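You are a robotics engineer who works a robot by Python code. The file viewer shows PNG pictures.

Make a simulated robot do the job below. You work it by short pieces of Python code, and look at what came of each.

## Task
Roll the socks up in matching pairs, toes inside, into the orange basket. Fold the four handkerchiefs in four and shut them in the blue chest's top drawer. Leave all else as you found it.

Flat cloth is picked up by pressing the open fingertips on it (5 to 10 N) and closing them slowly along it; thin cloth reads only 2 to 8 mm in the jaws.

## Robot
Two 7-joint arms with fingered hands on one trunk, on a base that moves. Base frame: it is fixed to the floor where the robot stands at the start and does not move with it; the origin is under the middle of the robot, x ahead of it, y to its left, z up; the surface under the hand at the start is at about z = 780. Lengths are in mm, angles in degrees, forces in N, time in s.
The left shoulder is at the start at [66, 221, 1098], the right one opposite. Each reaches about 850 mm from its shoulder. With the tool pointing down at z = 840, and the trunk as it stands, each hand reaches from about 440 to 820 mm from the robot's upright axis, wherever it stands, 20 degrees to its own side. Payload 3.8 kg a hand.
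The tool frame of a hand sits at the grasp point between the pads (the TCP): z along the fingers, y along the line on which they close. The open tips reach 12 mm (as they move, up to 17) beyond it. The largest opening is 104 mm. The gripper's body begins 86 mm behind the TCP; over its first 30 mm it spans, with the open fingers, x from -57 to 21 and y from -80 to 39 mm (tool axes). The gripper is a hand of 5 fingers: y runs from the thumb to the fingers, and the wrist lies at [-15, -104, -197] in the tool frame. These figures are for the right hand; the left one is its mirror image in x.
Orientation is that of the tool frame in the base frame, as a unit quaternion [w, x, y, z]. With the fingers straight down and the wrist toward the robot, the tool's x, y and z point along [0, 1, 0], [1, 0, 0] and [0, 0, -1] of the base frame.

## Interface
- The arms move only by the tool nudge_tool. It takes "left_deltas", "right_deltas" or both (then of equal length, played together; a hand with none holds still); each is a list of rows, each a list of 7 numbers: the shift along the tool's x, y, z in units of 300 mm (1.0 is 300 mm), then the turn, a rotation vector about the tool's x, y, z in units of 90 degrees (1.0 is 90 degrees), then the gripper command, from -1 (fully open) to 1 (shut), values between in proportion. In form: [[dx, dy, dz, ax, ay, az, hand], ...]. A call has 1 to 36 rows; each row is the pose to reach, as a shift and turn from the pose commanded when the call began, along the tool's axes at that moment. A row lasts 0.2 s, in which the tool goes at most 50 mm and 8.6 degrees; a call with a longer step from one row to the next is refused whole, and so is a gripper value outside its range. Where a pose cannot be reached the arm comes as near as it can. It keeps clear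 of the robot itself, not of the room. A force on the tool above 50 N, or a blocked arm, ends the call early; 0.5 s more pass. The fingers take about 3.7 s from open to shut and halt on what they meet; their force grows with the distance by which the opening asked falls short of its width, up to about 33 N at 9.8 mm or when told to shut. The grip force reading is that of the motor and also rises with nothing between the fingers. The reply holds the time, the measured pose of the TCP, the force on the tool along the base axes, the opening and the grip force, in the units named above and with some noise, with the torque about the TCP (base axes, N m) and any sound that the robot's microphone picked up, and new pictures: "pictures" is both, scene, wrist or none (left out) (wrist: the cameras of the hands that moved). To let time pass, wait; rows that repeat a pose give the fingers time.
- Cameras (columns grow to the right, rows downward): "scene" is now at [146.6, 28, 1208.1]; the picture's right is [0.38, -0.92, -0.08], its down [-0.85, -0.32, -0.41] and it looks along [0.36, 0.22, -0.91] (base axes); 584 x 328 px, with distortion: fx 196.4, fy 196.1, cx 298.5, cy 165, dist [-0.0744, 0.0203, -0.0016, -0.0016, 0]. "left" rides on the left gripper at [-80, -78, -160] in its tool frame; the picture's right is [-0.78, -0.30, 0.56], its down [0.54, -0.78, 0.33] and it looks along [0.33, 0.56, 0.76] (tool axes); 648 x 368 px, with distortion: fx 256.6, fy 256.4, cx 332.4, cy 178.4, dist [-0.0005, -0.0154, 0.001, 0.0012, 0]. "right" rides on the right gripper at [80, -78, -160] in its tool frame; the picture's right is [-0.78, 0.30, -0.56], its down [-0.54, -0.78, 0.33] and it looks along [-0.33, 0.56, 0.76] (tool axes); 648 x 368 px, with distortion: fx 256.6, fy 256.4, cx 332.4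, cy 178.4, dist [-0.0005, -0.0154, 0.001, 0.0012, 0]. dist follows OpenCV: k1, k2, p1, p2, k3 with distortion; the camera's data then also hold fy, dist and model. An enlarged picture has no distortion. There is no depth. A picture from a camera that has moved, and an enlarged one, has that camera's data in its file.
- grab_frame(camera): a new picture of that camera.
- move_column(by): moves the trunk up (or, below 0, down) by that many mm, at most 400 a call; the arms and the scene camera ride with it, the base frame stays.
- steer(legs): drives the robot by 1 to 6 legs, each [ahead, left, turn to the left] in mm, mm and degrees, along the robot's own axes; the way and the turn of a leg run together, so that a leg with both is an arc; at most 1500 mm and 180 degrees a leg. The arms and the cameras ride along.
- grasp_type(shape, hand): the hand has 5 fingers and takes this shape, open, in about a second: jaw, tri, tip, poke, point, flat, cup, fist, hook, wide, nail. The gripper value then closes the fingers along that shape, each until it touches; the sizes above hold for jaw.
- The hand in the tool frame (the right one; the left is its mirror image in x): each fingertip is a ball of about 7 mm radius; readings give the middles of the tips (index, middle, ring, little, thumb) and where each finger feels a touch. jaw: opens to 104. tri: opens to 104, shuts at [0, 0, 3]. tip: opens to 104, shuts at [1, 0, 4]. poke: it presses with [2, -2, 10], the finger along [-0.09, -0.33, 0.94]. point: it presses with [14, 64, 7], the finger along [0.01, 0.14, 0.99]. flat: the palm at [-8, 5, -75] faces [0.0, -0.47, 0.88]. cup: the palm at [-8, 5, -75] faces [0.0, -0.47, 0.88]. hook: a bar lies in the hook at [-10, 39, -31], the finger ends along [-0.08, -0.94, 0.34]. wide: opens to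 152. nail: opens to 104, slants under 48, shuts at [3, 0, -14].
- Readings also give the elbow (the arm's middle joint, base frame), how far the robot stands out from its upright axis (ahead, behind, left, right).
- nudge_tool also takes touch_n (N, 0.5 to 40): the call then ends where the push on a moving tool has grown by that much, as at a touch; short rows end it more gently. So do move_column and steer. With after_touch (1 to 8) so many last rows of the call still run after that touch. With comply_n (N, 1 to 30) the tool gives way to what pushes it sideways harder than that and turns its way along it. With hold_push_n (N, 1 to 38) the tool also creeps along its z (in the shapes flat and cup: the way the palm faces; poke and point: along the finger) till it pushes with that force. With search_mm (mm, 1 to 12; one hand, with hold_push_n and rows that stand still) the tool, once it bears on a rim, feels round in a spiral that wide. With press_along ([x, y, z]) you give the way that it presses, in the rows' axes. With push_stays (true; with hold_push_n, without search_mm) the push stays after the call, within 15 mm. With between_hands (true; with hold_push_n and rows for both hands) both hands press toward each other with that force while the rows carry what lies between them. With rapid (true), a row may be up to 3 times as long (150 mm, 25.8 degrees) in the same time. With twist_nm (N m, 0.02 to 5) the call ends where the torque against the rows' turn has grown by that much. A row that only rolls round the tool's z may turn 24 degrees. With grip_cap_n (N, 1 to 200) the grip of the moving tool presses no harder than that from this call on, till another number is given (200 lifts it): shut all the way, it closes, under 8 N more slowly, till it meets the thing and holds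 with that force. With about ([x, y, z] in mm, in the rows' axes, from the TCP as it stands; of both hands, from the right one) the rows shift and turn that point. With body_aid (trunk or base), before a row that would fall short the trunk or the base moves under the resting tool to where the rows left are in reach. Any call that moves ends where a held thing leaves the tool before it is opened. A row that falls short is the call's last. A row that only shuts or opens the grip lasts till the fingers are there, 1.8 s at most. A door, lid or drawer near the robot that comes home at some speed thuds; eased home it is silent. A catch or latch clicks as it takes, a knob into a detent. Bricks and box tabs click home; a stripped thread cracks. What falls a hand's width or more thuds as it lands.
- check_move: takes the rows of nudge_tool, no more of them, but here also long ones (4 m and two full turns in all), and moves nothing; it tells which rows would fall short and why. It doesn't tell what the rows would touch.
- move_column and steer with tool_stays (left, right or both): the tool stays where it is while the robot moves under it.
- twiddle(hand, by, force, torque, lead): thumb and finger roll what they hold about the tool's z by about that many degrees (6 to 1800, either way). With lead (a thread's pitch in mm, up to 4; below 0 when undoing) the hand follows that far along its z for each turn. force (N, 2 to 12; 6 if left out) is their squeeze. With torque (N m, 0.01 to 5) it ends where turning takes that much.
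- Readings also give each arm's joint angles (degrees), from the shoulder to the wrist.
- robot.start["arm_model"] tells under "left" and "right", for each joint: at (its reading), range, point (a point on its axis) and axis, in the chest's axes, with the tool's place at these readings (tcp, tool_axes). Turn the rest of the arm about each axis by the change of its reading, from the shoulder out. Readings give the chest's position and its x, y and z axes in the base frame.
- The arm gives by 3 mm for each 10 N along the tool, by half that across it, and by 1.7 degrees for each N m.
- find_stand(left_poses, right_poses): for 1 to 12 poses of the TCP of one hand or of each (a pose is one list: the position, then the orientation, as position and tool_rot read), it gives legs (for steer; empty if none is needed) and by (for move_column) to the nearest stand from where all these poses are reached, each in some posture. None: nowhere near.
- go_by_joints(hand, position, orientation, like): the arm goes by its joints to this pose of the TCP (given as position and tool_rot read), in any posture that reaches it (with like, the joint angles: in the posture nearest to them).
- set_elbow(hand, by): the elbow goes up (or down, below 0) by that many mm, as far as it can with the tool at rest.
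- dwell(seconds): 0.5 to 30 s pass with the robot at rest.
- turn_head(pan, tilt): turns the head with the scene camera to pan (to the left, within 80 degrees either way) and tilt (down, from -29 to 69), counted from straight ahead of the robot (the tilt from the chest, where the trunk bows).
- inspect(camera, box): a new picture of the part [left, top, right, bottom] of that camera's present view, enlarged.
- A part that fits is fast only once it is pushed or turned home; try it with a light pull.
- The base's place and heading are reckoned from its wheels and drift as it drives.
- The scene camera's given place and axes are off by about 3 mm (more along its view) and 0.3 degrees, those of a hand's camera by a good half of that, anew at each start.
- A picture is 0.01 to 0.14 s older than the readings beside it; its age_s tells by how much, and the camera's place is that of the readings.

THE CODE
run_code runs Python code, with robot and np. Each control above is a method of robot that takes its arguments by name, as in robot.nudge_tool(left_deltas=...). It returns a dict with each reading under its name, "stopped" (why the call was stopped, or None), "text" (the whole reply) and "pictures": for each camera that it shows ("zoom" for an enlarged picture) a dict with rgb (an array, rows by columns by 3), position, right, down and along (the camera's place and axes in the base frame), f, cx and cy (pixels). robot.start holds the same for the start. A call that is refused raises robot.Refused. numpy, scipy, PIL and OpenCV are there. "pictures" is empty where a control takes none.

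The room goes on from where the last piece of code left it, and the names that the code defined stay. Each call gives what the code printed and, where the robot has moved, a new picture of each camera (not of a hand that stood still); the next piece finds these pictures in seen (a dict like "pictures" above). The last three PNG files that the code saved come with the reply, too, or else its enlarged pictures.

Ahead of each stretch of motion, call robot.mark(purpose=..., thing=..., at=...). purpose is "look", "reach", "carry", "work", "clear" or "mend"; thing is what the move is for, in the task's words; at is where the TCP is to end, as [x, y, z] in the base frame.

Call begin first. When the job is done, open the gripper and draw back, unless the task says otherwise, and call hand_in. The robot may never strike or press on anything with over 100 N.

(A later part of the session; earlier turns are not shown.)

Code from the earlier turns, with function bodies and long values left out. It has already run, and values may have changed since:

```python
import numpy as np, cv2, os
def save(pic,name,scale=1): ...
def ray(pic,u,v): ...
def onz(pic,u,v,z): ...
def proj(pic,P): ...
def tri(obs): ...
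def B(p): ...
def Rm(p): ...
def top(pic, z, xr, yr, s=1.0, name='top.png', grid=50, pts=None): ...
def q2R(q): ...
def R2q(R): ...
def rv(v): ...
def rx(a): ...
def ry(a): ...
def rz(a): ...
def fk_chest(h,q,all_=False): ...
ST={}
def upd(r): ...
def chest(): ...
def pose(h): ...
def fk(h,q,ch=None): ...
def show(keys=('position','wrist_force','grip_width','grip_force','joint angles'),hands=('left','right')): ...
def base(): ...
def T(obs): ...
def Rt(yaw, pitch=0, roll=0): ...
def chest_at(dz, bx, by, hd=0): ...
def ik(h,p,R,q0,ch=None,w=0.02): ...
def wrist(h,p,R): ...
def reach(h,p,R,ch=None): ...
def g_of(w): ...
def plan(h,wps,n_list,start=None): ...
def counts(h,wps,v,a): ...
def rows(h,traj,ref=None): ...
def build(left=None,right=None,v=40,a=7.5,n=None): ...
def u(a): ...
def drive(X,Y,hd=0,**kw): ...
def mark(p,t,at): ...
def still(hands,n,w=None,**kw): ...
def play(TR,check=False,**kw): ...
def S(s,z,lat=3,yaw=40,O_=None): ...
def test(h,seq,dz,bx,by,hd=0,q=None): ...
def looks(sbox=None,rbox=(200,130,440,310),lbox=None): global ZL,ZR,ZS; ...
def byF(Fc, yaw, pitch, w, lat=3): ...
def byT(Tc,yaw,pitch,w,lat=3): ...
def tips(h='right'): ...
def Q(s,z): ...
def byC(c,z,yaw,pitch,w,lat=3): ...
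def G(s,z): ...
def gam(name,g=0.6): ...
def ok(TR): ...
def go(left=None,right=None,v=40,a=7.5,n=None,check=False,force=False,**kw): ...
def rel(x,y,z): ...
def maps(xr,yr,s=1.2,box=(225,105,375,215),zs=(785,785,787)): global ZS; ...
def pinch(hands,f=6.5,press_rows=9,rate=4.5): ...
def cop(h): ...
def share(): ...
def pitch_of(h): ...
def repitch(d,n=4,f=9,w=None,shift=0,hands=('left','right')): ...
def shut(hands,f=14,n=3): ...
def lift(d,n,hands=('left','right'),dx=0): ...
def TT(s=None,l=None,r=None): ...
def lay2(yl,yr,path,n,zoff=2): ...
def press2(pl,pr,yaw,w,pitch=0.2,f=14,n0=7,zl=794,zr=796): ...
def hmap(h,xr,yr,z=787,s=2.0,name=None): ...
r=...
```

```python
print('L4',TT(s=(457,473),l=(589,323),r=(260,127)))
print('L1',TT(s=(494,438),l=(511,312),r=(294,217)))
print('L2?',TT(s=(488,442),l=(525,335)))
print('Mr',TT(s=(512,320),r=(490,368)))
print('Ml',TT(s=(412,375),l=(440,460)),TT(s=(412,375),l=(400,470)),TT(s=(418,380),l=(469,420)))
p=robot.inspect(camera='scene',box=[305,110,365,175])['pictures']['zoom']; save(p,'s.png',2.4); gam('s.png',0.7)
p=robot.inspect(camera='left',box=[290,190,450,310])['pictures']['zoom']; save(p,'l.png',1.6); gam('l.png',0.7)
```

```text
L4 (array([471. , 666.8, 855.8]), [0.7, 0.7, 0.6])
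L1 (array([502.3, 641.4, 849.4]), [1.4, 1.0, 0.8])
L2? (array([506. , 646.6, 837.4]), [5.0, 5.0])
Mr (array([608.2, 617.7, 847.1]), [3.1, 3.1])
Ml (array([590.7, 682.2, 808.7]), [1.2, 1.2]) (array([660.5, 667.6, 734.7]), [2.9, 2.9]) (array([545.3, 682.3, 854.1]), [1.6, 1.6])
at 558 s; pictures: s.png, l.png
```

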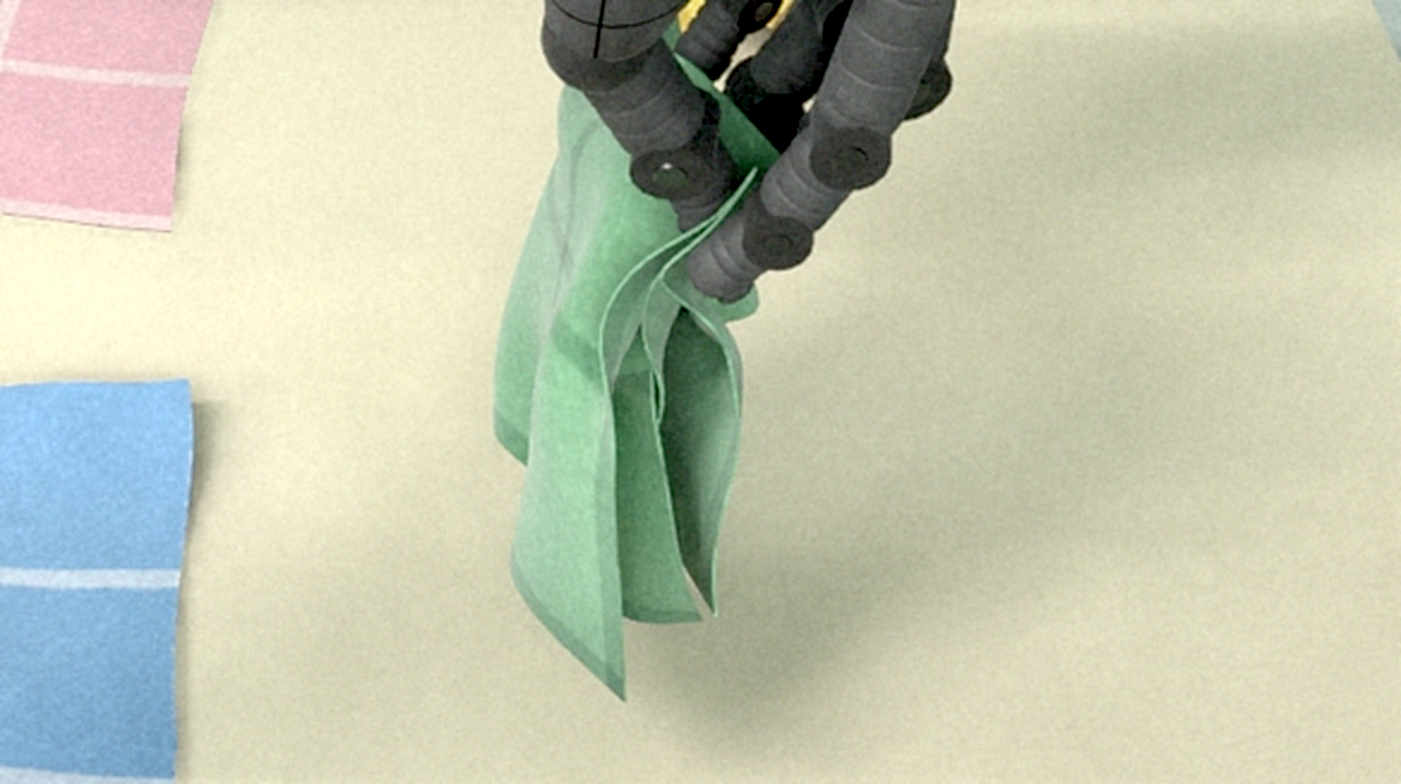

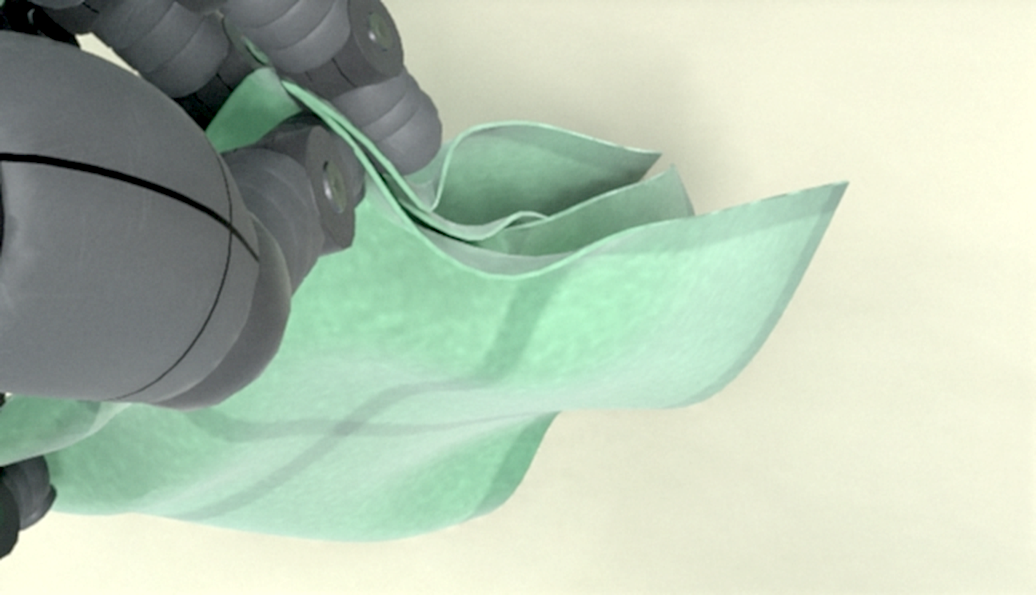

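```python
r=robot.check_move(right_deltas=[[0,0,0,0,0,0,1]])
print({k:(v if not isinstance(v,dict) else {kk:vv for kk,vv in v.items()}) for k,v in ST.items() if k not in('pictures','text')})
import inspect
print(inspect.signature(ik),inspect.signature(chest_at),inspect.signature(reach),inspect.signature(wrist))
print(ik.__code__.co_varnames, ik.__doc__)
```

```text
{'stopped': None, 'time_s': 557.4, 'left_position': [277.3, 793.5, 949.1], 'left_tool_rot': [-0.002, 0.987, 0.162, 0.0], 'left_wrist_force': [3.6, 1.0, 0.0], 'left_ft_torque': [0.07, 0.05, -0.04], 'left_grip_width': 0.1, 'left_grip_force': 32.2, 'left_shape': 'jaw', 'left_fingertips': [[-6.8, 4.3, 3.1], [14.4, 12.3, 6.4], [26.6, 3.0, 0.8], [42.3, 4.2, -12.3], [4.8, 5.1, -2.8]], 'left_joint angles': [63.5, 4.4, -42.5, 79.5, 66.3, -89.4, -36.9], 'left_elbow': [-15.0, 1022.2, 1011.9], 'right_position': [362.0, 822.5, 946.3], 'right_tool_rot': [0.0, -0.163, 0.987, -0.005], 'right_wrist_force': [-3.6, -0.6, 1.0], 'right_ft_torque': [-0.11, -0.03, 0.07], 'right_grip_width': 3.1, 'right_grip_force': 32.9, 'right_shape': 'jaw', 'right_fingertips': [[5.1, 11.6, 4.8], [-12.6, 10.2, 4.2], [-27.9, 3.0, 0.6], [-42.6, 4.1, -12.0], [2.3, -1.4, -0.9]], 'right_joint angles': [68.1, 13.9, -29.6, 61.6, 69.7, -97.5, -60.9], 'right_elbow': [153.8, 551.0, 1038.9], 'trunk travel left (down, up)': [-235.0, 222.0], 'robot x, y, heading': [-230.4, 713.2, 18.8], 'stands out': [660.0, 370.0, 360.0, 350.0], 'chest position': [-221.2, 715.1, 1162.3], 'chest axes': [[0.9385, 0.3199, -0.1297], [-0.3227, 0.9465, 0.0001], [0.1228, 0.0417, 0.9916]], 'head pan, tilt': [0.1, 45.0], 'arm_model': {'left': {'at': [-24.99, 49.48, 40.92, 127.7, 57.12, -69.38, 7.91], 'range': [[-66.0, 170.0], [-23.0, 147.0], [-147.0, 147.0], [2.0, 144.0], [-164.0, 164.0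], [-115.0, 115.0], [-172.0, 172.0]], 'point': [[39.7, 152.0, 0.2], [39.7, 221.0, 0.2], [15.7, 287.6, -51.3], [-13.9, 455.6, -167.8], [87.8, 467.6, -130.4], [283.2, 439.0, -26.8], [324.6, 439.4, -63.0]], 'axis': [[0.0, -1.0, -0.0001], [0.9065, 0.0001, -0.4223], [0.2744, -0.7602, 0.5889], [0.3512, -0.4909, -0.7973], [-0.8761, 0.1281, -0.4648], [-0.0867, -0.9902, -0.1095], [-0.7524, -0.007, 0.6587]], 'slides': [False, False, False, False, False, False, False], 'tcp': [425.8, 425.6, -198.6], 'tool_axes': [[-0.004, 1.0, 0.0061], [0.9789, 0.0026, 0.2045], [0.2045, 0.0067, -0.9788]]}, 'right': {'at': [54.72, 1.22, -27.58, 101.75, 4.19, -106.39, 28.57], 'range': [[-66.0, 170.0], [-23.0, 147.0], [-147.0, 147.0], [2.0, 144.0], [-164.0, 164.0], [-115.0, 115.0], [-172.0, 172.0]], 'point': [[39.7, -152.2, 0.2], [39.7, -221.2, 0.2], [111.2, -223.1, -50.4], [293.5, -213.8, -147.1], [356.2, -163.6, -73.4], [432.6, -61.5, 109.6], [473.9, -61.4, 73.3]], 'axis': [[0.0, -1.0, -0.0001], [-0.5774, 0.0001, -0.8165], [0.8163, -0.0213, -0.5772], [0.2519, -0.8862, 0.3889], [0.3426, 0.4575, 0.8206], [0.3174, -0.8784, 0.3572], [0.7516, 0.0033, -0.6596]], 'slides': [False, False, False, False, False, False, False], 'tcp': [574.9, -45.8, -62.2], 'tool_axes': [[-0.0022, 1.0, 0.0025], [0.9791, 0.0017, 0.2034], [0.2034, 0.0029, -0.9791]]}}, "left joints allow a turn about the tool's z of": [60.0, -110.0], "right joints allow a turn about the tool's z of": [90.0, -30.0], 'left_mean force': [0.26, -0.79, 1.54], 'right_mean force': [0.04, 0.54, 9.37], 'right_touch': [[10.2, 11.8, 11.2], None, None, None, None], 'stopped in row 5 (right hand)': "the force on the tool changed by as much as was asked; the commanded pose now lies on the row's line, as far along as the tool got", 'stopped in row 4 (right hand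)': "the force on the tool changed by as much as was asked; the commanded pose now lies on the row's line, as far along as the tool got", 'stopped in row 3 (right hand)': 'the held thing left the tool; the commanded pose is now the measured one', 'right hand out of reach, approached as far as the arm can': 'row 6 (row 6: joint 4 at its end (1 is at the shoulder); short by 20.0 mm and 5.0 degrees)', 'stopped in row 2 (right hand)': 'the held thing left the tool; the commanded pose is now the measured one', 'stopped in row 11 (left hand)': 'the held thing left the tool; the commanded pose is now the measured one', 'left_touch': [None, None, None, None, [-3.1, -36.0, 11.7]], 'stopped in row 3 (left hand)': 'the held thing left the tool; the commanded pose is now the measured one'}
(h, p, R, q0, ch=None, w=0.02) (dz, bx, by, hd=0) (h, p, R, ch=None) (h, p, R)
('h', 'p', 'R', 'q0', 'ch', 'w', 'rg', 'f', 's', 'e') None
at 558 s; pictures: scene
```

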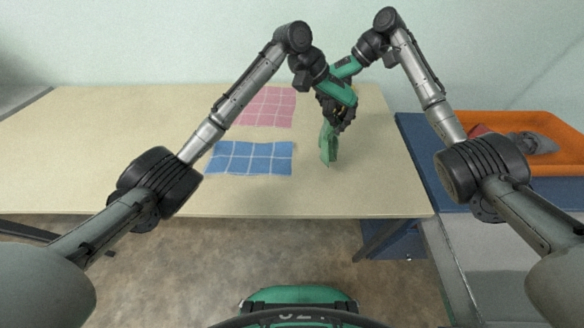

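```python
print(chest_at(0,14.3,749.4)); 
print(reach('left',np.array([520,660,949.]),Rt(-90,0)),reach('right',np.array([610,660,946.]),Rt(90,0)))
ql=ST['left_joint angles']; qr=ST['right_joint angles']
print(ik('left',np.array([520,660,949.]),Rt(-90,0),ql))
for (bx,by,dz) in [(-215,70,-100),(-215,40,-100),(-230,40,-130)]:
    ch=chest_at(dz,bx,by)
    print('stand',bx,by,dz)
    for (y,z,p) in [(-255,880,10),(-255,730,15),(-190,670,15),(-130,632,15)]:
        a=np.array([200,y,z],float); b=np.array([290,y,z],float)
        print(y,z,np.round(reach('left',a,Rt(-90,0),ch)),np.round(reach('right',b,Rt(90,p),ch)), ik('left',a,Rt(-90,0),ql,ch), ik('right',b,Rt(90,p),qr,ch))
```

```text
(array([  41.9,  749.4, 1105.9]), array([[ 1. ,  0. ,  0.2],
       [ 0. ,  1. ,  0. ],
       [-0.2,  0. ,  1. ]]))
513.9262855987931 563.5383811035705
(array([ 63.2,   4.6, -42.4,  79.8,  66.1, -89.2, -36.6]), np.float64(8.257354281868582e-05), np.float64(4.902003361353669e-05), array([ 318. ,  971.8, 1010.9]))
stand -215 70 -100
-255 880 560.0 468.0 (array([103.7, -22. , -68.7,  63.1,  80.6, -71.6,  -8. ]), np.float64(0.03125770262448512), np.float64(0.01226828475407237), array([142.9, 156.1, 981.2])) (array([  71.4,   55.3,  -21.5,   93.7,   96.2, -114. ,  -56.8]), np.float64(0.00701425723397837), np.float64(0.0003500024714276726), array([  39.4, -385.3,  907.9]))
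-255 730 556.0 452.0 (array([ 77.2, -22. , -68.2,  64.4,  58. , -68.3, -15.3]), np.float64(0.016321296558160673), np.float64(0.005532936732007904), array([112. , 156.2, 866.3])) (array([  46. ,   45.7,   -9.9,   98.1,   74. , -108.9,  -67.1]), np.float64(0.008051651414482152), np.float64(0.0030414920484379084), array([   5.8, -356.7,  820.4]))
-190 670 517.0 444.0 (array([ 58.5, -12.7, -60. ,  78.8,  44.7, -74.2, -22.9]), np.float64(0.002676587257727205), np.float64(0.0020737986895318617), array([ 75.4, 201.8, 787.5])) (array([  43. ,   41.2,  -18.3,  100.2,   68.5, -100.2,  -62.9]), np.float64(0.00745669196316315), np.float64(0.003159979809195418), array([   3.6, -336.5,  797.1]))
-130 632 486.0 446.0 (array([ 51.9,  -2.2, -58.6,  88.3,  45.2, -73.8, -26.6]), np.float64(0.0027176852094573413), np.float64(0.00238402500763394), array([ 57.8, 254.7, 757.4])) (array([ 43.4,  36. , -26.2,  99.6,  63.2, -94.8, -58.6]), np.float64(0.0066554337704823885), np.float64(0.003103593578687594), array([  11.5, -312.2,  781. ]))
stand -215 40 -100
-255 880 536.0 458.0 (array([ 89.4, -22. , -55.4,  72.1,  62.9, -84.5,  -9.4]), np.float64(0.007469594992866449), np.float64(0.003205246366069349), array([135.8, 129.1, 922.5])) (array([  71.3,   51.7,  -21.3,   96.5,   94.7, -114. ,  -52.3]), np.float64(0.007081500863129089), np.float64(0.00038421710509693816), array([  50.8, -403.9,  899.2]))
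-255 730 533.0 442.0 (array([ 66.2, -20.2, -58.6,  73.4,  46.4, -77.5, -19.3]), np.float64(0.0031621564040070125), np.float64(0.0018857769609480362), array([ 90.7, 136.5, 824.7])) (array([  47. ,   43.6,  -12.6,  100.6,   73.2, -108.4,  -63. ]), np.float64(0.00779730623488094), np.float64(0.0029075332826802706), array([  12.6, -378.1,  815.3]))
-190 670 496.0 439.0 (array([ 56.6,  -7.6, -58.8,  85.6,  45.4, -76.4, -23. ]), np.float64(0.002547780274556157), np.float64(0.0022211243129733414), array([ 73. , 197.1, 776. ])) (array([ 44.5,  38.8, -21.4, 101.5,  66.9, -99.8, -59.2]), np.float64(0.007131874183690704), np.float64(0.003034595228599944), array([  11.9, -355.7,  792.5]))
-130 632 467.0 445.0 (array([ 50.1,   2.6, -56.9,  93.8,  46.5, -75.3, -27.5]), np.float64(0.0030522595701143324), np.float64(0.0024844661587423975), array([ 52. , 249.5, 750.6])) (array([ 45. ,  33.1, -29.2,  99.8,  61.2, -94.5, -55.4]), np.float64(0.006357598021870531), np.float64(0.0030260584842178393), array([  20.5, -328.6,  776.8]))
stand -230 40 -130
-255 880 546.0 471.0 (array([ 98.5, -22. , -55.3,  68.5,  68.9, -84.1,  -9.1]), np.float64(0.010571146244001621), np.float64(0.004429793772413563), array([136.4, 129.1, 922.2])) (array([  82.8,   53.2,  -28.5,   92.8,   98.8, -114. ,  -51.3]), np.float64(0.006662622379826631), np.float64(0.001443616614478039), array([  54.3, -406.6,  895.7]))
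-255 730 534.0 446.0 (array([ 71.6, -21.6, -56.2,  73.1,  47.8, -80.5, -18.5]), np.float64(0.0031863936755139937), np.float64(0.001825455633500483), array([ 92.8, 130.8, 807.6])) (array([  54.1,   43. ,  -12.8,   99.6,   74.6, -112.2,  -61.1]), np.float64(0.007183215465484543), np.float64(0.002435596989316914), array([  23. , -375.6,  793.2]))
-190 670 493.0 438.0 (array([ 61.4,  -8.9, -56.9,  86.5,  46.7, -80. , -21.7]), np.float64(0.0023515601333744043), np.float64(0.0020486117740323184), array([ 77.2, 191.5, 754.7])) (array([  50.3,   38. ,  -20.4,  101.7,   68.3, -104.1,  -57.4]), np.float64(0.006780996312136548), np.float64(0.002675337273337537), array([  20.1, -352.8,  767.3]))
-130 632 462.0 442.0 (array([ 54.6,   1.5, -55.1,  95.4,  47.7, -79.3, -25.8]), np.float64(0.002925568250434657), np.float64(0.002296231880059441), array([ 56.9, 244.3, 726.4])) (array([ 50.1,  32.4, -27.8, 100.7,  62.5, -98.8, -53.6]), np.float64(0.006160860255111776), np.float64(0.002742500288774182), array([  27., -326.,  751.]))
at 558 s; pictures: none, as the robot has not moved
```

```python
def tryst(bx,by,dz,hd,pts,xn=205,xf=295):
    ch=chest_at(dz,bx,by,hd); a0,b0=ql,qr
    print('stand',bx,by,dz,hd)
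    for (y,z,p) in pts:
        a=np.array([xn,y,z],float); b=np.array([xf,y,z],float)
        A=ik('left',a,Rt(-90,0),a0,ch); Bq=ik('right',b,Rt(90,p),b0,ch); a0,b0=A[0],Bq[0]
        print(' ',y,z,int(reach('left',a,Rt(-90,0),ch)),int(reach('right',b,Rt(90,p),ch)),np.round(A[0]).astype(int),round(float(A[1]),1),np.round(A[3]).astype(int),'|',np.round(Bq[0]).astype(int),round(float(Bq[1]),1),np.round(Bq[3]).astype(int))
pts=[(-150,880,0),(-255,770,10),(-190,670,15),(-130,632,15)]
tryst(-215,40,0,0,pts); tryst(-215,40,0,-12,pts); tryst(-215,40,55,-12,pts); tryst(-215,0,55,0,pts)
```

```text
stand -215 40 0 0
  -150 880 479 464 [ 61  -5 -52  90  56 -87 -20] 0.0 [ 84 213 926] | [  50   32  -16   95   78 -106  -56] 0.0 [  31 -328  919]
  -255 770 567 493 [ 59 -21 -60  60  49 -67 -29] 0.0 [ 58 134 933] | [ 41  40 -17  86  72 -99 -73] 0.0 [ -10 -363  915]
  -190 670 556 507 [ 50  -9 -62  65  50 -61 -36] 0.0 [ 38 188 884] | [ 39  32 -27  82  60 -88 -72] 0.0 [  -8 -324  883]
  -130 632 538 521 [ 45   0 -61  71  52 -59 -41] 0.0 [ 25 237 862] | [ 39  25 -32  77  54 -83 -69] 0.0 [   0 -289  869]
stand -215 40 0 -12
  -150 880 433 510 [ 56   8 -44 103  54 -90 -14] 0.0 [115 214 905] | [  62   18  -29   81   75 -104  -61] 0.0 [  17 -315  939]
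  -255 770 525 535 [ 55  -6 -54  76  45 -71 -21] 0.0 [ 91 145 901] | [ 57  26 -32  72  68 -98 -77] 0.0 [ -14 -346  929]
  -190 670 515 550 [ 44   5 -55  79  46 -62 -29] 0.0 [ 66 205 862] | [ 52  18 -41  67  59 -87 -76] 0.0 [ -13 -304  899]
  -130 632 499 563 [ 39  14 -54  85  49 -59 -34] 0.0 [ 51 256 849] | [ 51  11 -44  61  55 -81 -74] 0.0 [  -5 -268  890]
stand -215 40 55 -12
  -150 880 455 533 [ 49   9 -47  97  53 -82 -20] 0.0 [ 87 228 951] | [ 56  17 -31  73  73 -98 -69] 0.0 [  -3 -305  990]
  -255 770 556 568 [ 50  -8 -55  64  46 -63 -29] 0.0 [ 66 140 958] | [ 55  22 -35  59  66 -91 -85] 0.0 [ -19 -325  986]
  -190 670 557 590 [ 41   0 -55  64  49 -54 -38] 0.0 [ 45 188 923] | [ 52  12 -43  48  58 -78 -85] 0.0 [  -8 -272  965]
  -130 632 545 606 [ 36   8 -54  69  53 -51 -44] 0.0 [ 32 233 908] | [ 53   3 -45  37  56 -71 -85] 0.0 [   5 -226  965]
stand -215 0 55 0
  -150 880 475 483 [ 52   3 -52  91  56 -82 -27] 0.0 [ 51 212 960] | [ 45  28 -22  89  74 -97 -59] 0.0 [  15 -349  965]
  -255 770 568 517 [ 51 -15 -60  59  51 -63 -36] 0.0 [ 34 121 968] | [ 39  35 -25  79  68 -91 -75] 0.0 [ -14 -379  962]
  -190 670 571 547 [ 43  -7 -60  58  54 -55 -47] 0.0 [ 13 162 932] | [ 39  24 -34  68  57 -79 -74] 0.0 [  -4 -327  937]
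  -130 632 563 568 [ 39   1 -58  61  57 -54 -54] 0.0 [ -1 203 916] | [ 40  16 -38  59  53 -73 -73] 0.0 [   8 -284  930]
at 558 s; pictures: none, as the robot has not moved
```

```python
def drives(pts,**kw):
    x,y,h=base(); legs=[]
    for (X,Y,H) in pts:
        th=np.radians(H-h); c,s=np.cos(np.radians(h)),np.sin(np.radians(h))
        d=np.array([[c,s],[-s,c]])@np.array([X-x,Y-y])
        if abs(th)>1e-4:
            V=np.array([[np.sin(th)/th,-(1-np.cos(th))/th],[(1-np.cos(th))/th,np.sin(th)/th]]); d=np.linalg.solve(V,d)
        legs.append([float(d[0]),float(d[1]),float(H-h)]); x,y,h=X,Y,H
    r=robot.steer(legs=legs,**kw); upd(r); return r
print(base())
mark('carry','green handkerchief to the top drawer',(295,-130,634))
r=drives([(-215,600,0),(-215,60,-12)])
print(r['stopped']); show()
```

```text
[ 14.3 749.4  -0.2]
None
t 563.7 stopped None base [-198.1   70.5  -12. ] chest [-191.9   69.2 1162.4] tilt 7.5 travel [-235.0, 222.0]
left [ 276.3 -120.2  948.8] z [-0.0, 0.0, -1.0] y [-0.21, -0.98, -0.0] F [ 2.7 -1.4  0.1] w 0.1 gf 32.8 q [63.6, 4.3, -42.5, 79.3, 66.3, -89.3, -37.0]
right [ 363.6 -138.4  945.8] z [-0.0, -0.01, -1.0] y [0.21, 0.98, -0.01] F [-2.8  1.4  1.2] w 3.1 gf 33.3 q [68.2, 13.8, -29.6, 61.5, 69.7, -97.5, -61.0]
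at 564 s; pictures: scene, right, left
```

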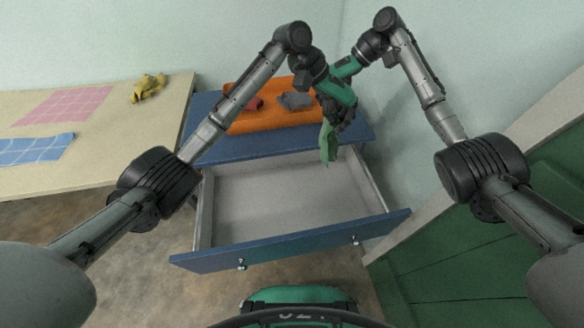

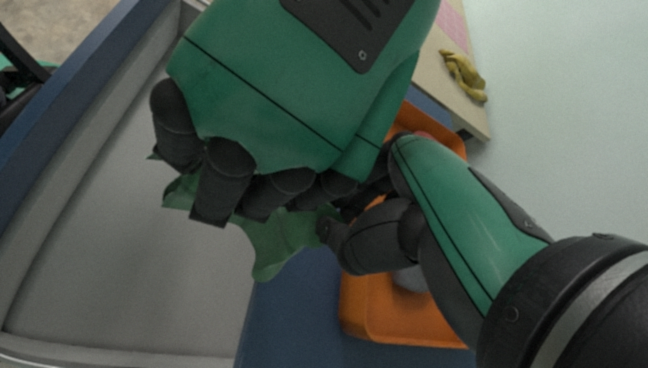

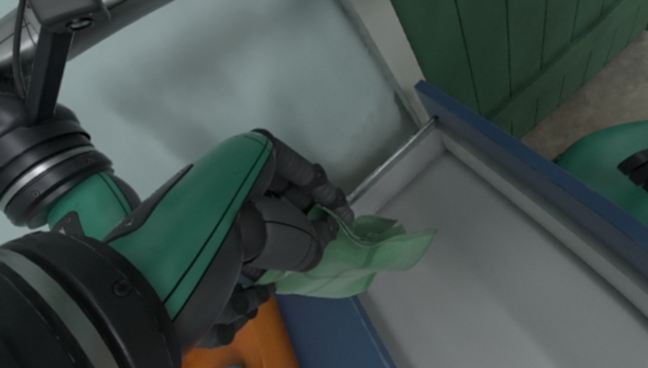

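```python
S=robot.inspect(camera='scene',box=[160,110,430,290])['pictures']['zoom']
from PIL import Image
a=top(S,610,(60,460),(-400,400),0.9,'a.png',50)
b=top(S,758,(40,440),(-450,400),0.9,'b.png',50)
c=top(S,780,(300,520),(-450,400),0.9,'c.png',50)
```

```text
at 565 s; pictures: a.png, b.png, c.png
```

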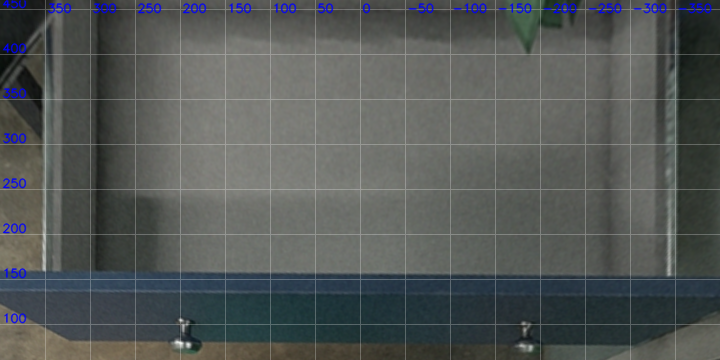

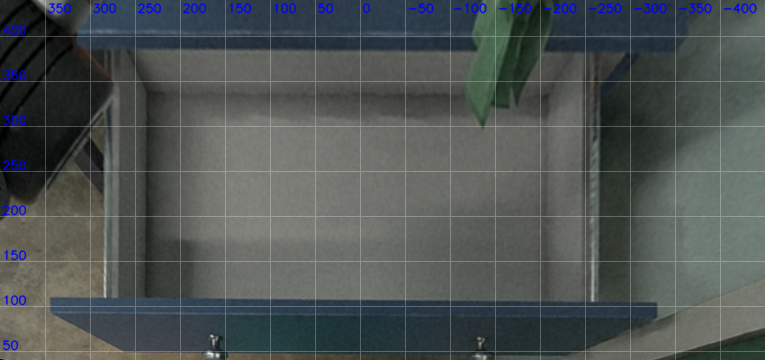

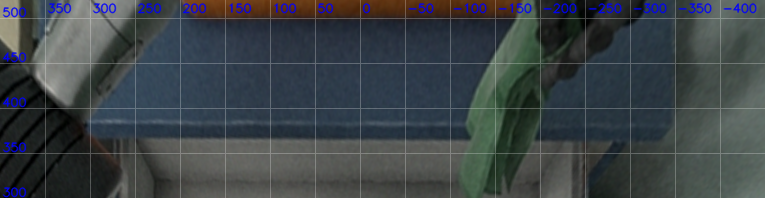

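```python
r=robot.move_column(by=-55); upd(r); print(r['stopped']); show()
def lay4(near,xn,xf,path,n,dzf=0,pn=0,check=False,**kw):
    # path rows: y, z, pitch of the far hand ; pn = share of opposite pitch for near hand
    far='right' if near=='left' else 'left'
    yw={'left':-90,'right':90}
    W={near:[((xn,y,z),Rt(yw[near],p[0]),0) for y,z,p in path],far:[((xf,y,z+dzf),Rt(yw[far],p[1]),0) for y,z,p in path]}
    return go(n=n,check=check,**W,**kw)
path=[(-205,860,(0,5)),(-232,790,(0,10))]
lay4('left',207,295.7,path+[(-228,750,(0,12)),(-198,692,(0,15)),(-155,652,(0,15)),(-108,633,(0,15))],[6,4,2,4,4,4],dzf=-1,check=True)
r=lay4('left',207,295.7,path,[6,4],dzf=-2)
print(r['stopped']); show(); print(Rm(np.array(ST['right_elbow'])),Rm(np.array(ST['left_elbow'])))
```

```text
None
t 565.8 stopped None base [-198.    70.8  -12. ] chest [-172.4   66.2 1104.4] tilt 11.5 travel [-180.0, 277.0]
left [ 276.3 -119.3  895.9] z [-0.0, 0.0, -1.0] y [-0.21, -0.98, -0.0] F [ 2.9 -1.  -0.4] w 0.1 gf 32.7 q [64.7, 4.1, -40.5, 85.0, 64.0, -92.3, -34.1]
right [ 363.  -137.3  892. ] z [-0.0, -0.01, -1.0] y [0.21, 0.98, -0.01] F [-2.4  1.4  1.1] w 3.1 gf 32.6 q [67.6, 13.2, -24.4, 69.5, 66.2, -101.6, -58.0]
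24 rows: ['every row is in reach']
  >> ['the right forearm leant on something, up to 13 N', 'stops so far: 1', 'stopped in row 6 (right hand): the arm was blocked (forearm on something outside); the commanded pose is now the measured one']
stopped in row 6 (right hand): the arm was blocked (forearm on something outside); the commanded pose is now the measured one
t 567.5 stopped stopped in row 6 (right hand): the arm was blocked (forearm on something outside); the commanded pose is now the measured one base [-198.    70.8  -12. ] chest [-171.9   66.6 1104.3] tilt 11.5 travel [-180.0, 277.0]
left [ 229.9 -177.3  871.5] z [0.0, 0.0, -1.0] y [-0.07, -1.0, -0.0] F [ 1.5 -0.7 -0.3] w 0.0 gf 32.6 q [65.7, 2.3, -52.8, 87.9, 59.1, -81.6, -17.2]
right [ 318.2 -181.5  868.5] z [-0.0, -0.06, -1.0] y [0.06, 1.0, -0.06] F [-1.3  1.2  1.3] w 3.0 gf 33.2 q [63.8, 24.3, -29.5, 77.7, 75.6, -103.7, -64.1]
[  23.  -311.4  951. ] [151.9 211.1 940.3]
at 567 s; pictures: scene, right, left
```

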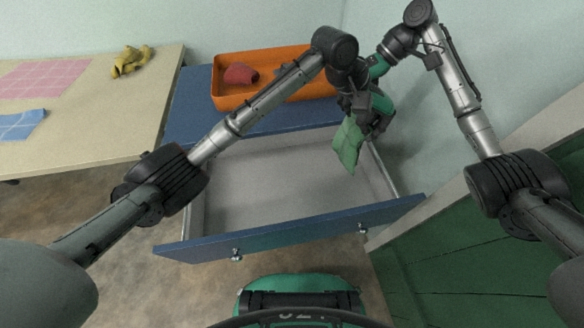

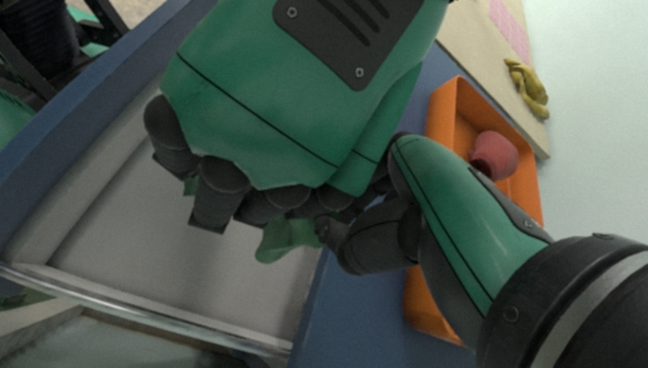

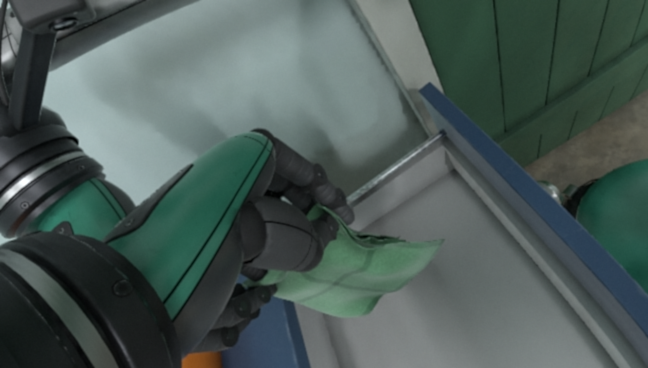

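```python
from scipy.spatial.transform import Rotation as Rot
def fkpts(h,q,ch=None):
    m=robot.start['arm_model'][h]
    P=np.array(m['point'],float); A=np.array(m['axis'],float); dq=np.radians(np.array(q,float)-np.array(m['at']))
    pts=np.vstack([P,np.array(m['tcp'],float)]); 
    for i in range(7):
        Rr=Rot.from_rotvec(A[i]/np.linalg.norm(A[i])*dq[i]); c=pts[i].copy()
        pts[i+1:]=Rr.apply(pts[i+1:]-c)+c; A[i+1:]=Rr.apply(A[i+1:]) if i<6 else A[i+1:]
    if ch is None:
        cp=np.array(ST['chest position']); ca=np.array(ST['chest axes'])
        return np.array([Rm(cp+p@ca) for p in pts])
    return np.array([ch[0]+ch[1]@p for p in pts])
print(fkpts('right',ST['right_joint angles']).round(0))
S=robot.inspect(camera='scene',box=[340,0,584,260])['pictures']['zoom']; save(S,'s.png',2.5)
L=robot.grab_frame(camera='left')['pictures']['left']; save(L,'l.png',1.5)
print(S['rgb'].shape)
a=top(robot.grab_frame(camera='scene')['pictures']['scene'],0,(-400,600),(-600,0),0.8,'a.png',100)
```

```text
[[-166.  -90. 1097.]
 [-180. -158. 1097.]
 [-126. -206. 1048.]
 [  23. -311.  951.]
 [ 129. -311.  976.]
 [ 327. -273. 1073.]
 [ 329. -243. 1027.]
 [ 318. -181.  869.]]
(327, 584, 3)
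at 569 s; pictures: s.png, l.png, a.png
```

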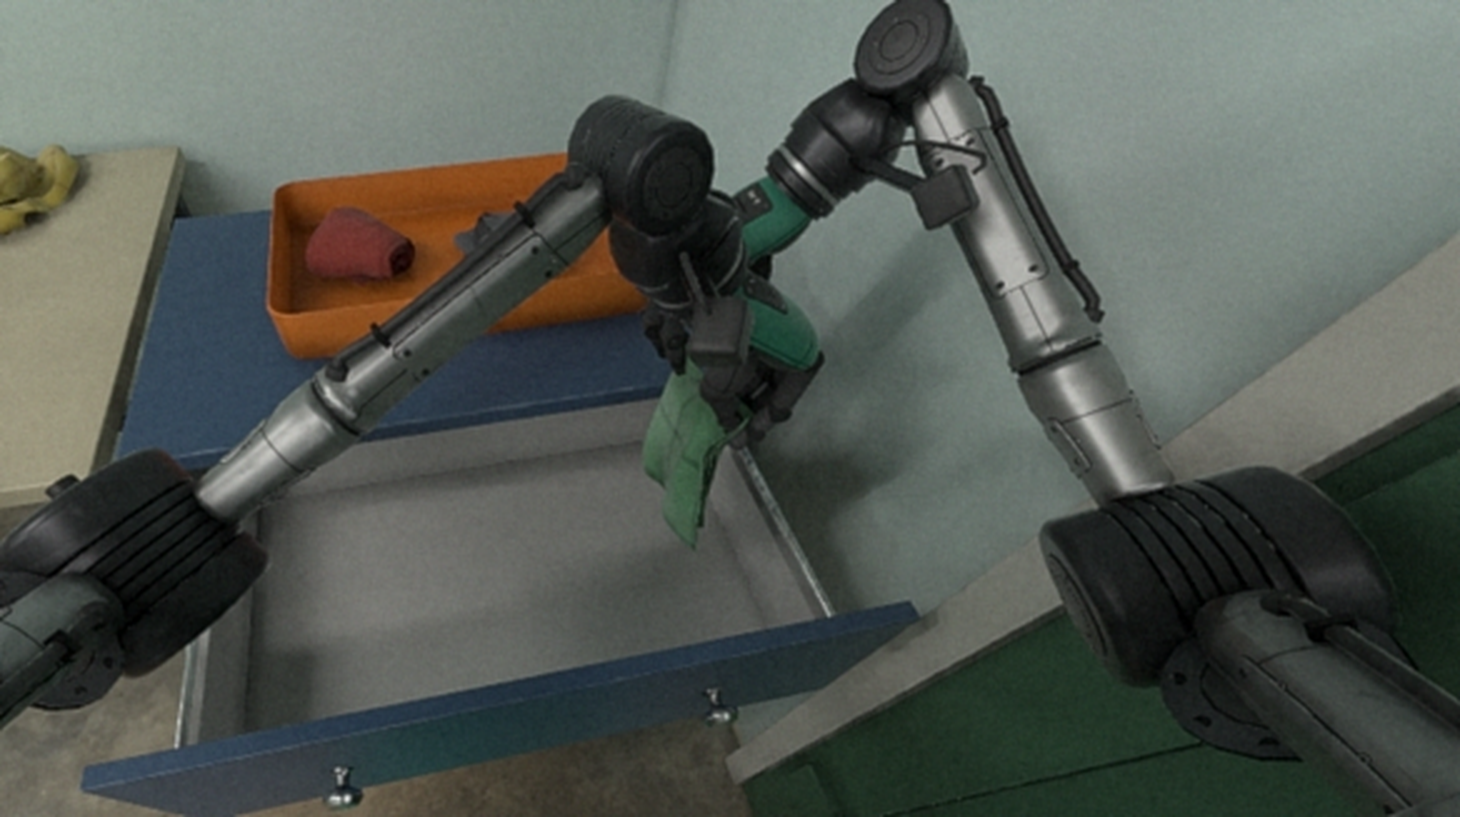

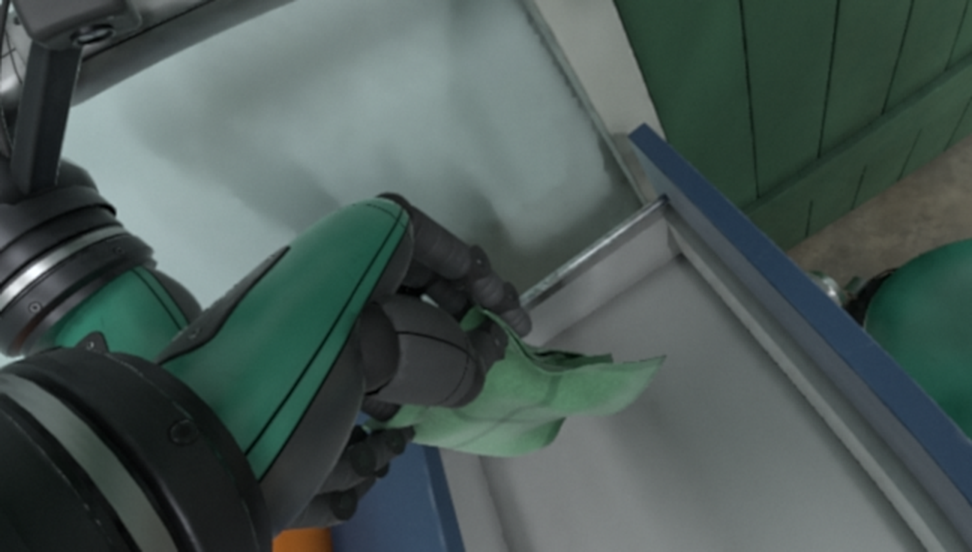

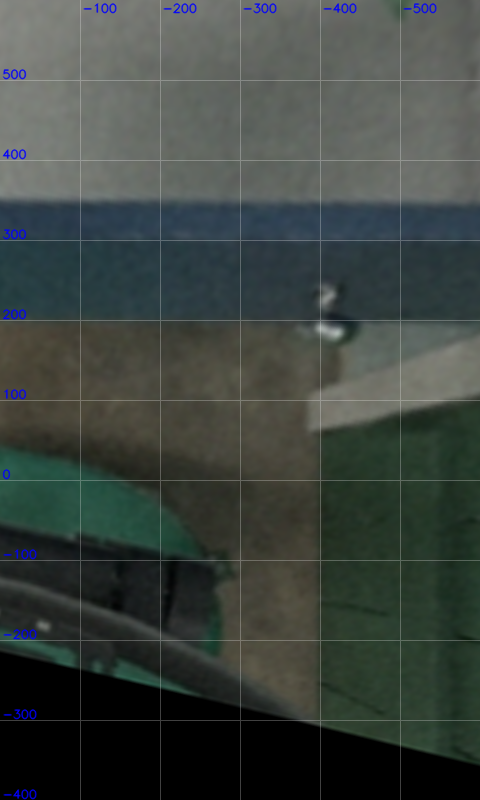

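```python
mark('mend','keep the right elbow off the door frame',(318,-126,868))
r=drives([(-200,128,-12)]); print(r['stopped']); show(); print(Rm(np.array(ST['right_elbow'])))
ql=ST['left_joint angles']; qr=ST['right_joint angles']
b=base(); tryst(b[0],b[1],0,b[2],[(-135,790,10),(-132,750,12),(-102,692,15),(-60,652,15),(-12,633,15),(-150,625,10)],207,295.7)
```

```text
None
t 569.9 stopped None base [-200.7  131.   -12.4] chest [-173.1  120.1 1104.1] tilt 11.6 travel [-180.0, 277.0]
left [ 228.  -123.2  869.1] z [0.0, 0.01, -1.0] y [-0.07, -1.0, -0.01] F [ 1.9 -1.4  0. ] w 0.0 gf 33.2 q [65.5, 2.3, -52.9, 88.0, 59.0, -81.5, -17.2]
right [ 316.6 -128.4  867.3] z [-0.0, -0.06, -1.0] y [0.07, 1.0, -0.06] F [-1.8  0.8  1.2] w 3.0 gf 33.4 q [63.8, 24.4, -29.5, 77.7, 75.6, -103.7, -64.0]
[  20.4 -253.7  950.1]
stand -200.6927799335376 130.97487576840325 0 -12.4
  -135 790 490 513 [ 57   3 -59  87  51 -72 -14] 0.0 [125 274 906] | [ 57  27 -34  80  70 -99 -70] 0.0 [  -5 -258  927]
  -132 750 498 520 [ 54   3 -60  85  49 -68 -17] 0.0 [116 280 894] | [ 55  26 -37  78  67 -95 -72] 0.0 [ -10 -252  917]
  -102 692 498 531 [ 49   8 -62  85  49 -62 -21] 0.0 [101 308 875] | [ 52  22 -42  74  61 -89 -72] 0.0 [  -9 -230  902]
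  -60 652 491 544 [ 45  15 -62  87  51 -57 -25] 0.0 [ 88 345 864] | [ 51  17 -45  69  58 -83 -71] 0.0 [  -4 -204  890]
  -12 633 475 553 [ 41  23 -60  92  53 -55 -29] 0.0 [ 78 387 862] | [ 50  11 -48  65  55 -80 -69] 0.0 [   4 -175  885]
  -150 625 561 571 [ 49  -3 -64  62  49 -51 -29] 0.0 [ 86 249 877] | [ 51  22 -39  58  66 -82 -88] 0.0 [ -13 -229  897]
at 570 s; pictures: scene, right, left
```

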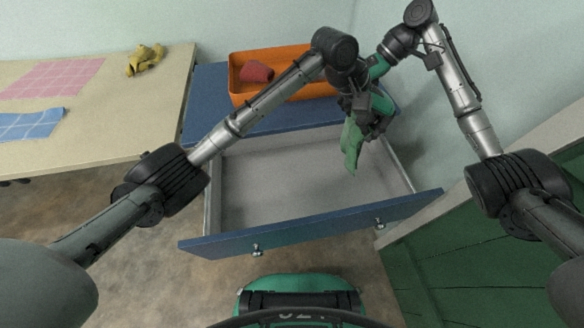

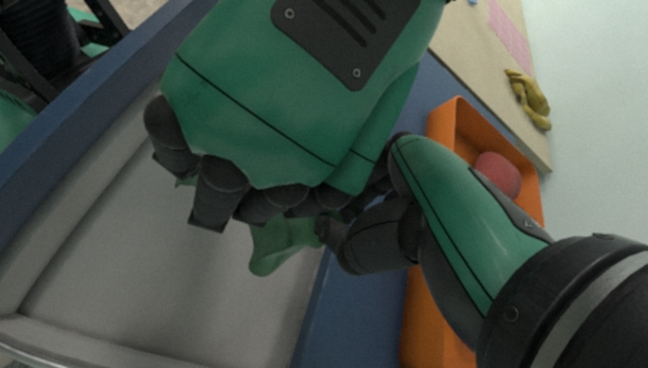

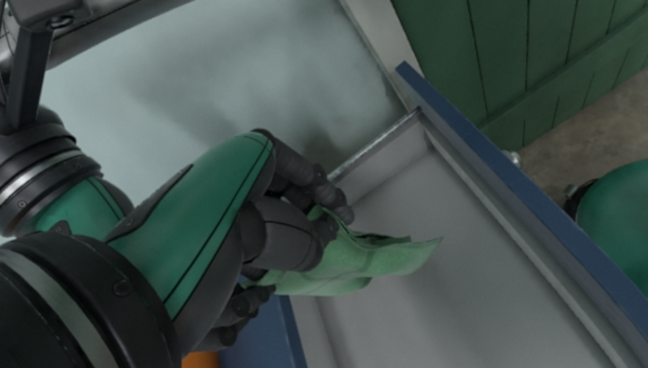

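```python
mark('carry','green handkerchief into the top drawer',(296,-12,633))
r=lay4('left',207,295.7,[(-135,790,(0,10)),(-132,750,(0,12)),(-102,692,(0,15)),(-60,653,(0,15)),(-12,634,(0,15))],[5,2,4,4,4],dzf=0)
print(r['stopped']); show()
looks((230,100,400,230),rbox=(60,60,440,360),lbox=(208,60,588,360))
```

```text
>> ['stops so far: 1']
None
t 574.3 stopped None base [-199.7  131.7  -12.1] chest [-173.6  124.6 1104.3] tilt 11.5 travel [-180.0, 277.0]
left [207.2  -8.7 634.6] z [0.0, -0.0, -1.0] y [-0.0, -1.0, 0.0] F [ 1.7 -0.8  0.1] w 0.0 gf 33.2 q [40.4, 22.8, -59.6, 92.6, 52.9, -55.9, -29.1]
right [295.   -8.7 635.1] z [0.0, -0.27, -0.96] y [-0.0, 0.96, -0.27] F [-1.3  1.1  1.5] w 3.0 gf 33.2 q [50.2, 11.0, -47.4, 66.9, 53.9, -80.7, -67.8]
at 574 s; pictures: scene, right, left, s.png, r.png, l.png
```

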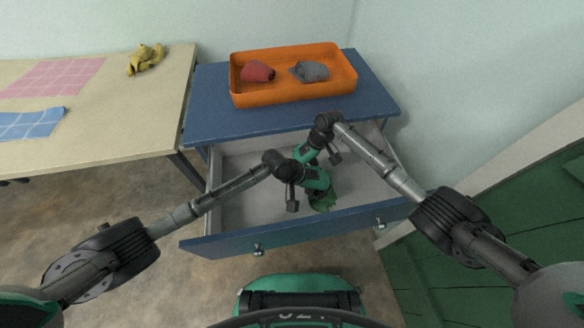

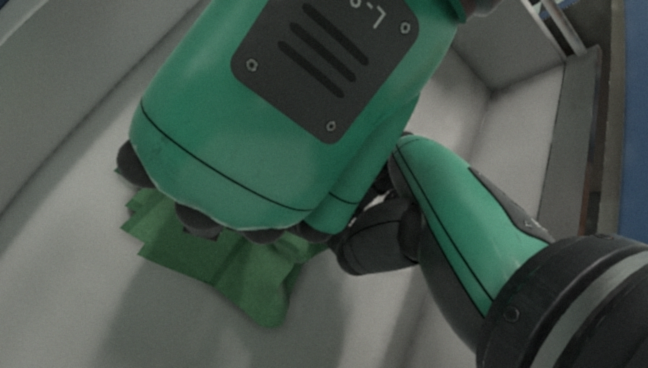

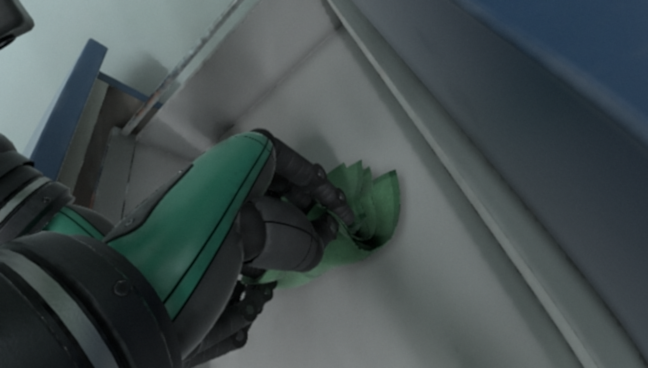

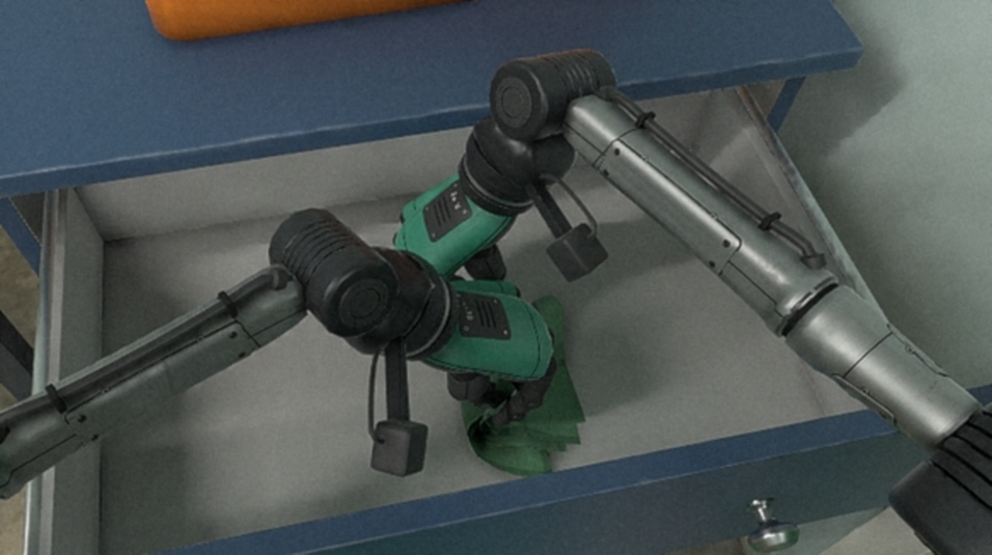

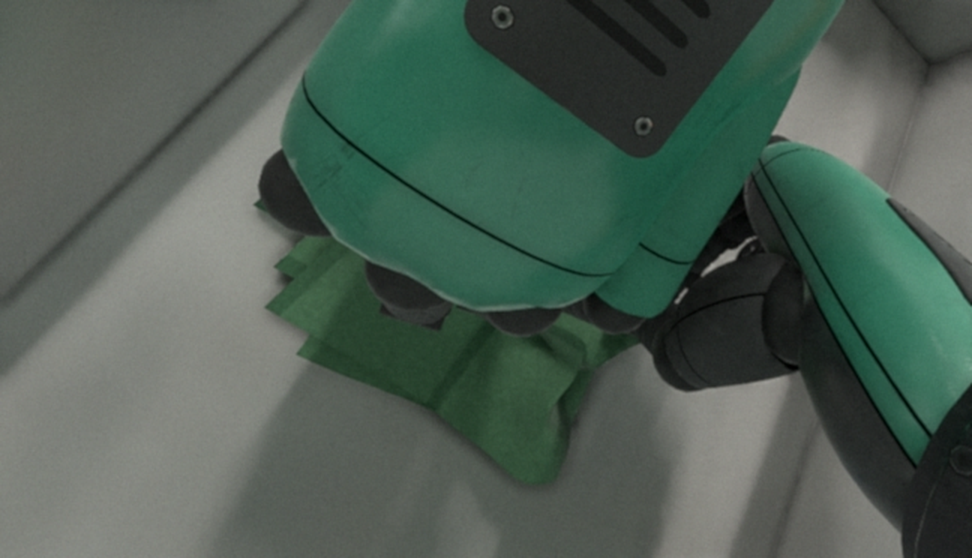

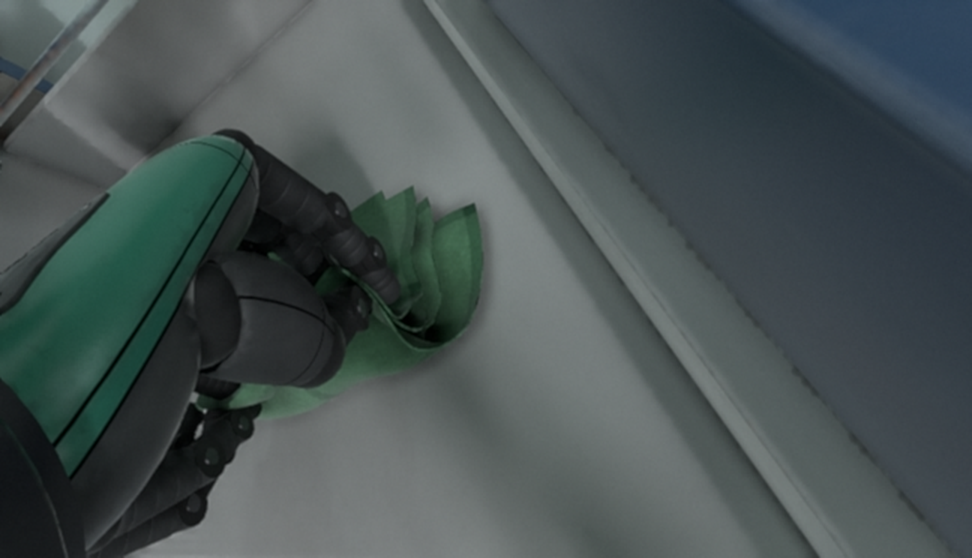

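```python
mark('clear','green handkerchief',(296,20,720))
r=go(left=[((205,6,640),None,28),((203,30,660),None,34),((203,40,725),None,40)],right=[((298,6,640),None,28),((300,30,660),None,34),((300,40,725),None,40)],n=[6,2,3])
print(r['stopped']); show()
looks((270,140,380,230),rbox=(60,140,400,368),lbox=(300,40,560,260))
```

```text
>> ['stops so far: 1']
None
t 577.0 stopped None base [-199.7  131.7  -12.1] chest [-173.6  124.6 1104.3] tilt 11.5 travel [-180.0, 277.0]
left [203.2  40.2 724.8] z [-0.0, -0.01, -1.0] y [-0.0, -1.0, 0.01] F [-0.5 -0.8  0.4] w 38.6 gf 0.0 q [41.7, 34.2, -53.5, 111.3, 58.8, -65.3, -23.0]
right [300.6  39.3 725.2] z [0.0, -0.27, -0.96] y [0.0, 0.96, -0.27] F [0.5 1.  0.4] w 40.0 gf 0.1 q [55.1, 7.4, -46.9, 75.3, 53.6, -90.4, -57.1]
at 577 s; pictures: scene, right, left, s.png, r.png, l.png
```

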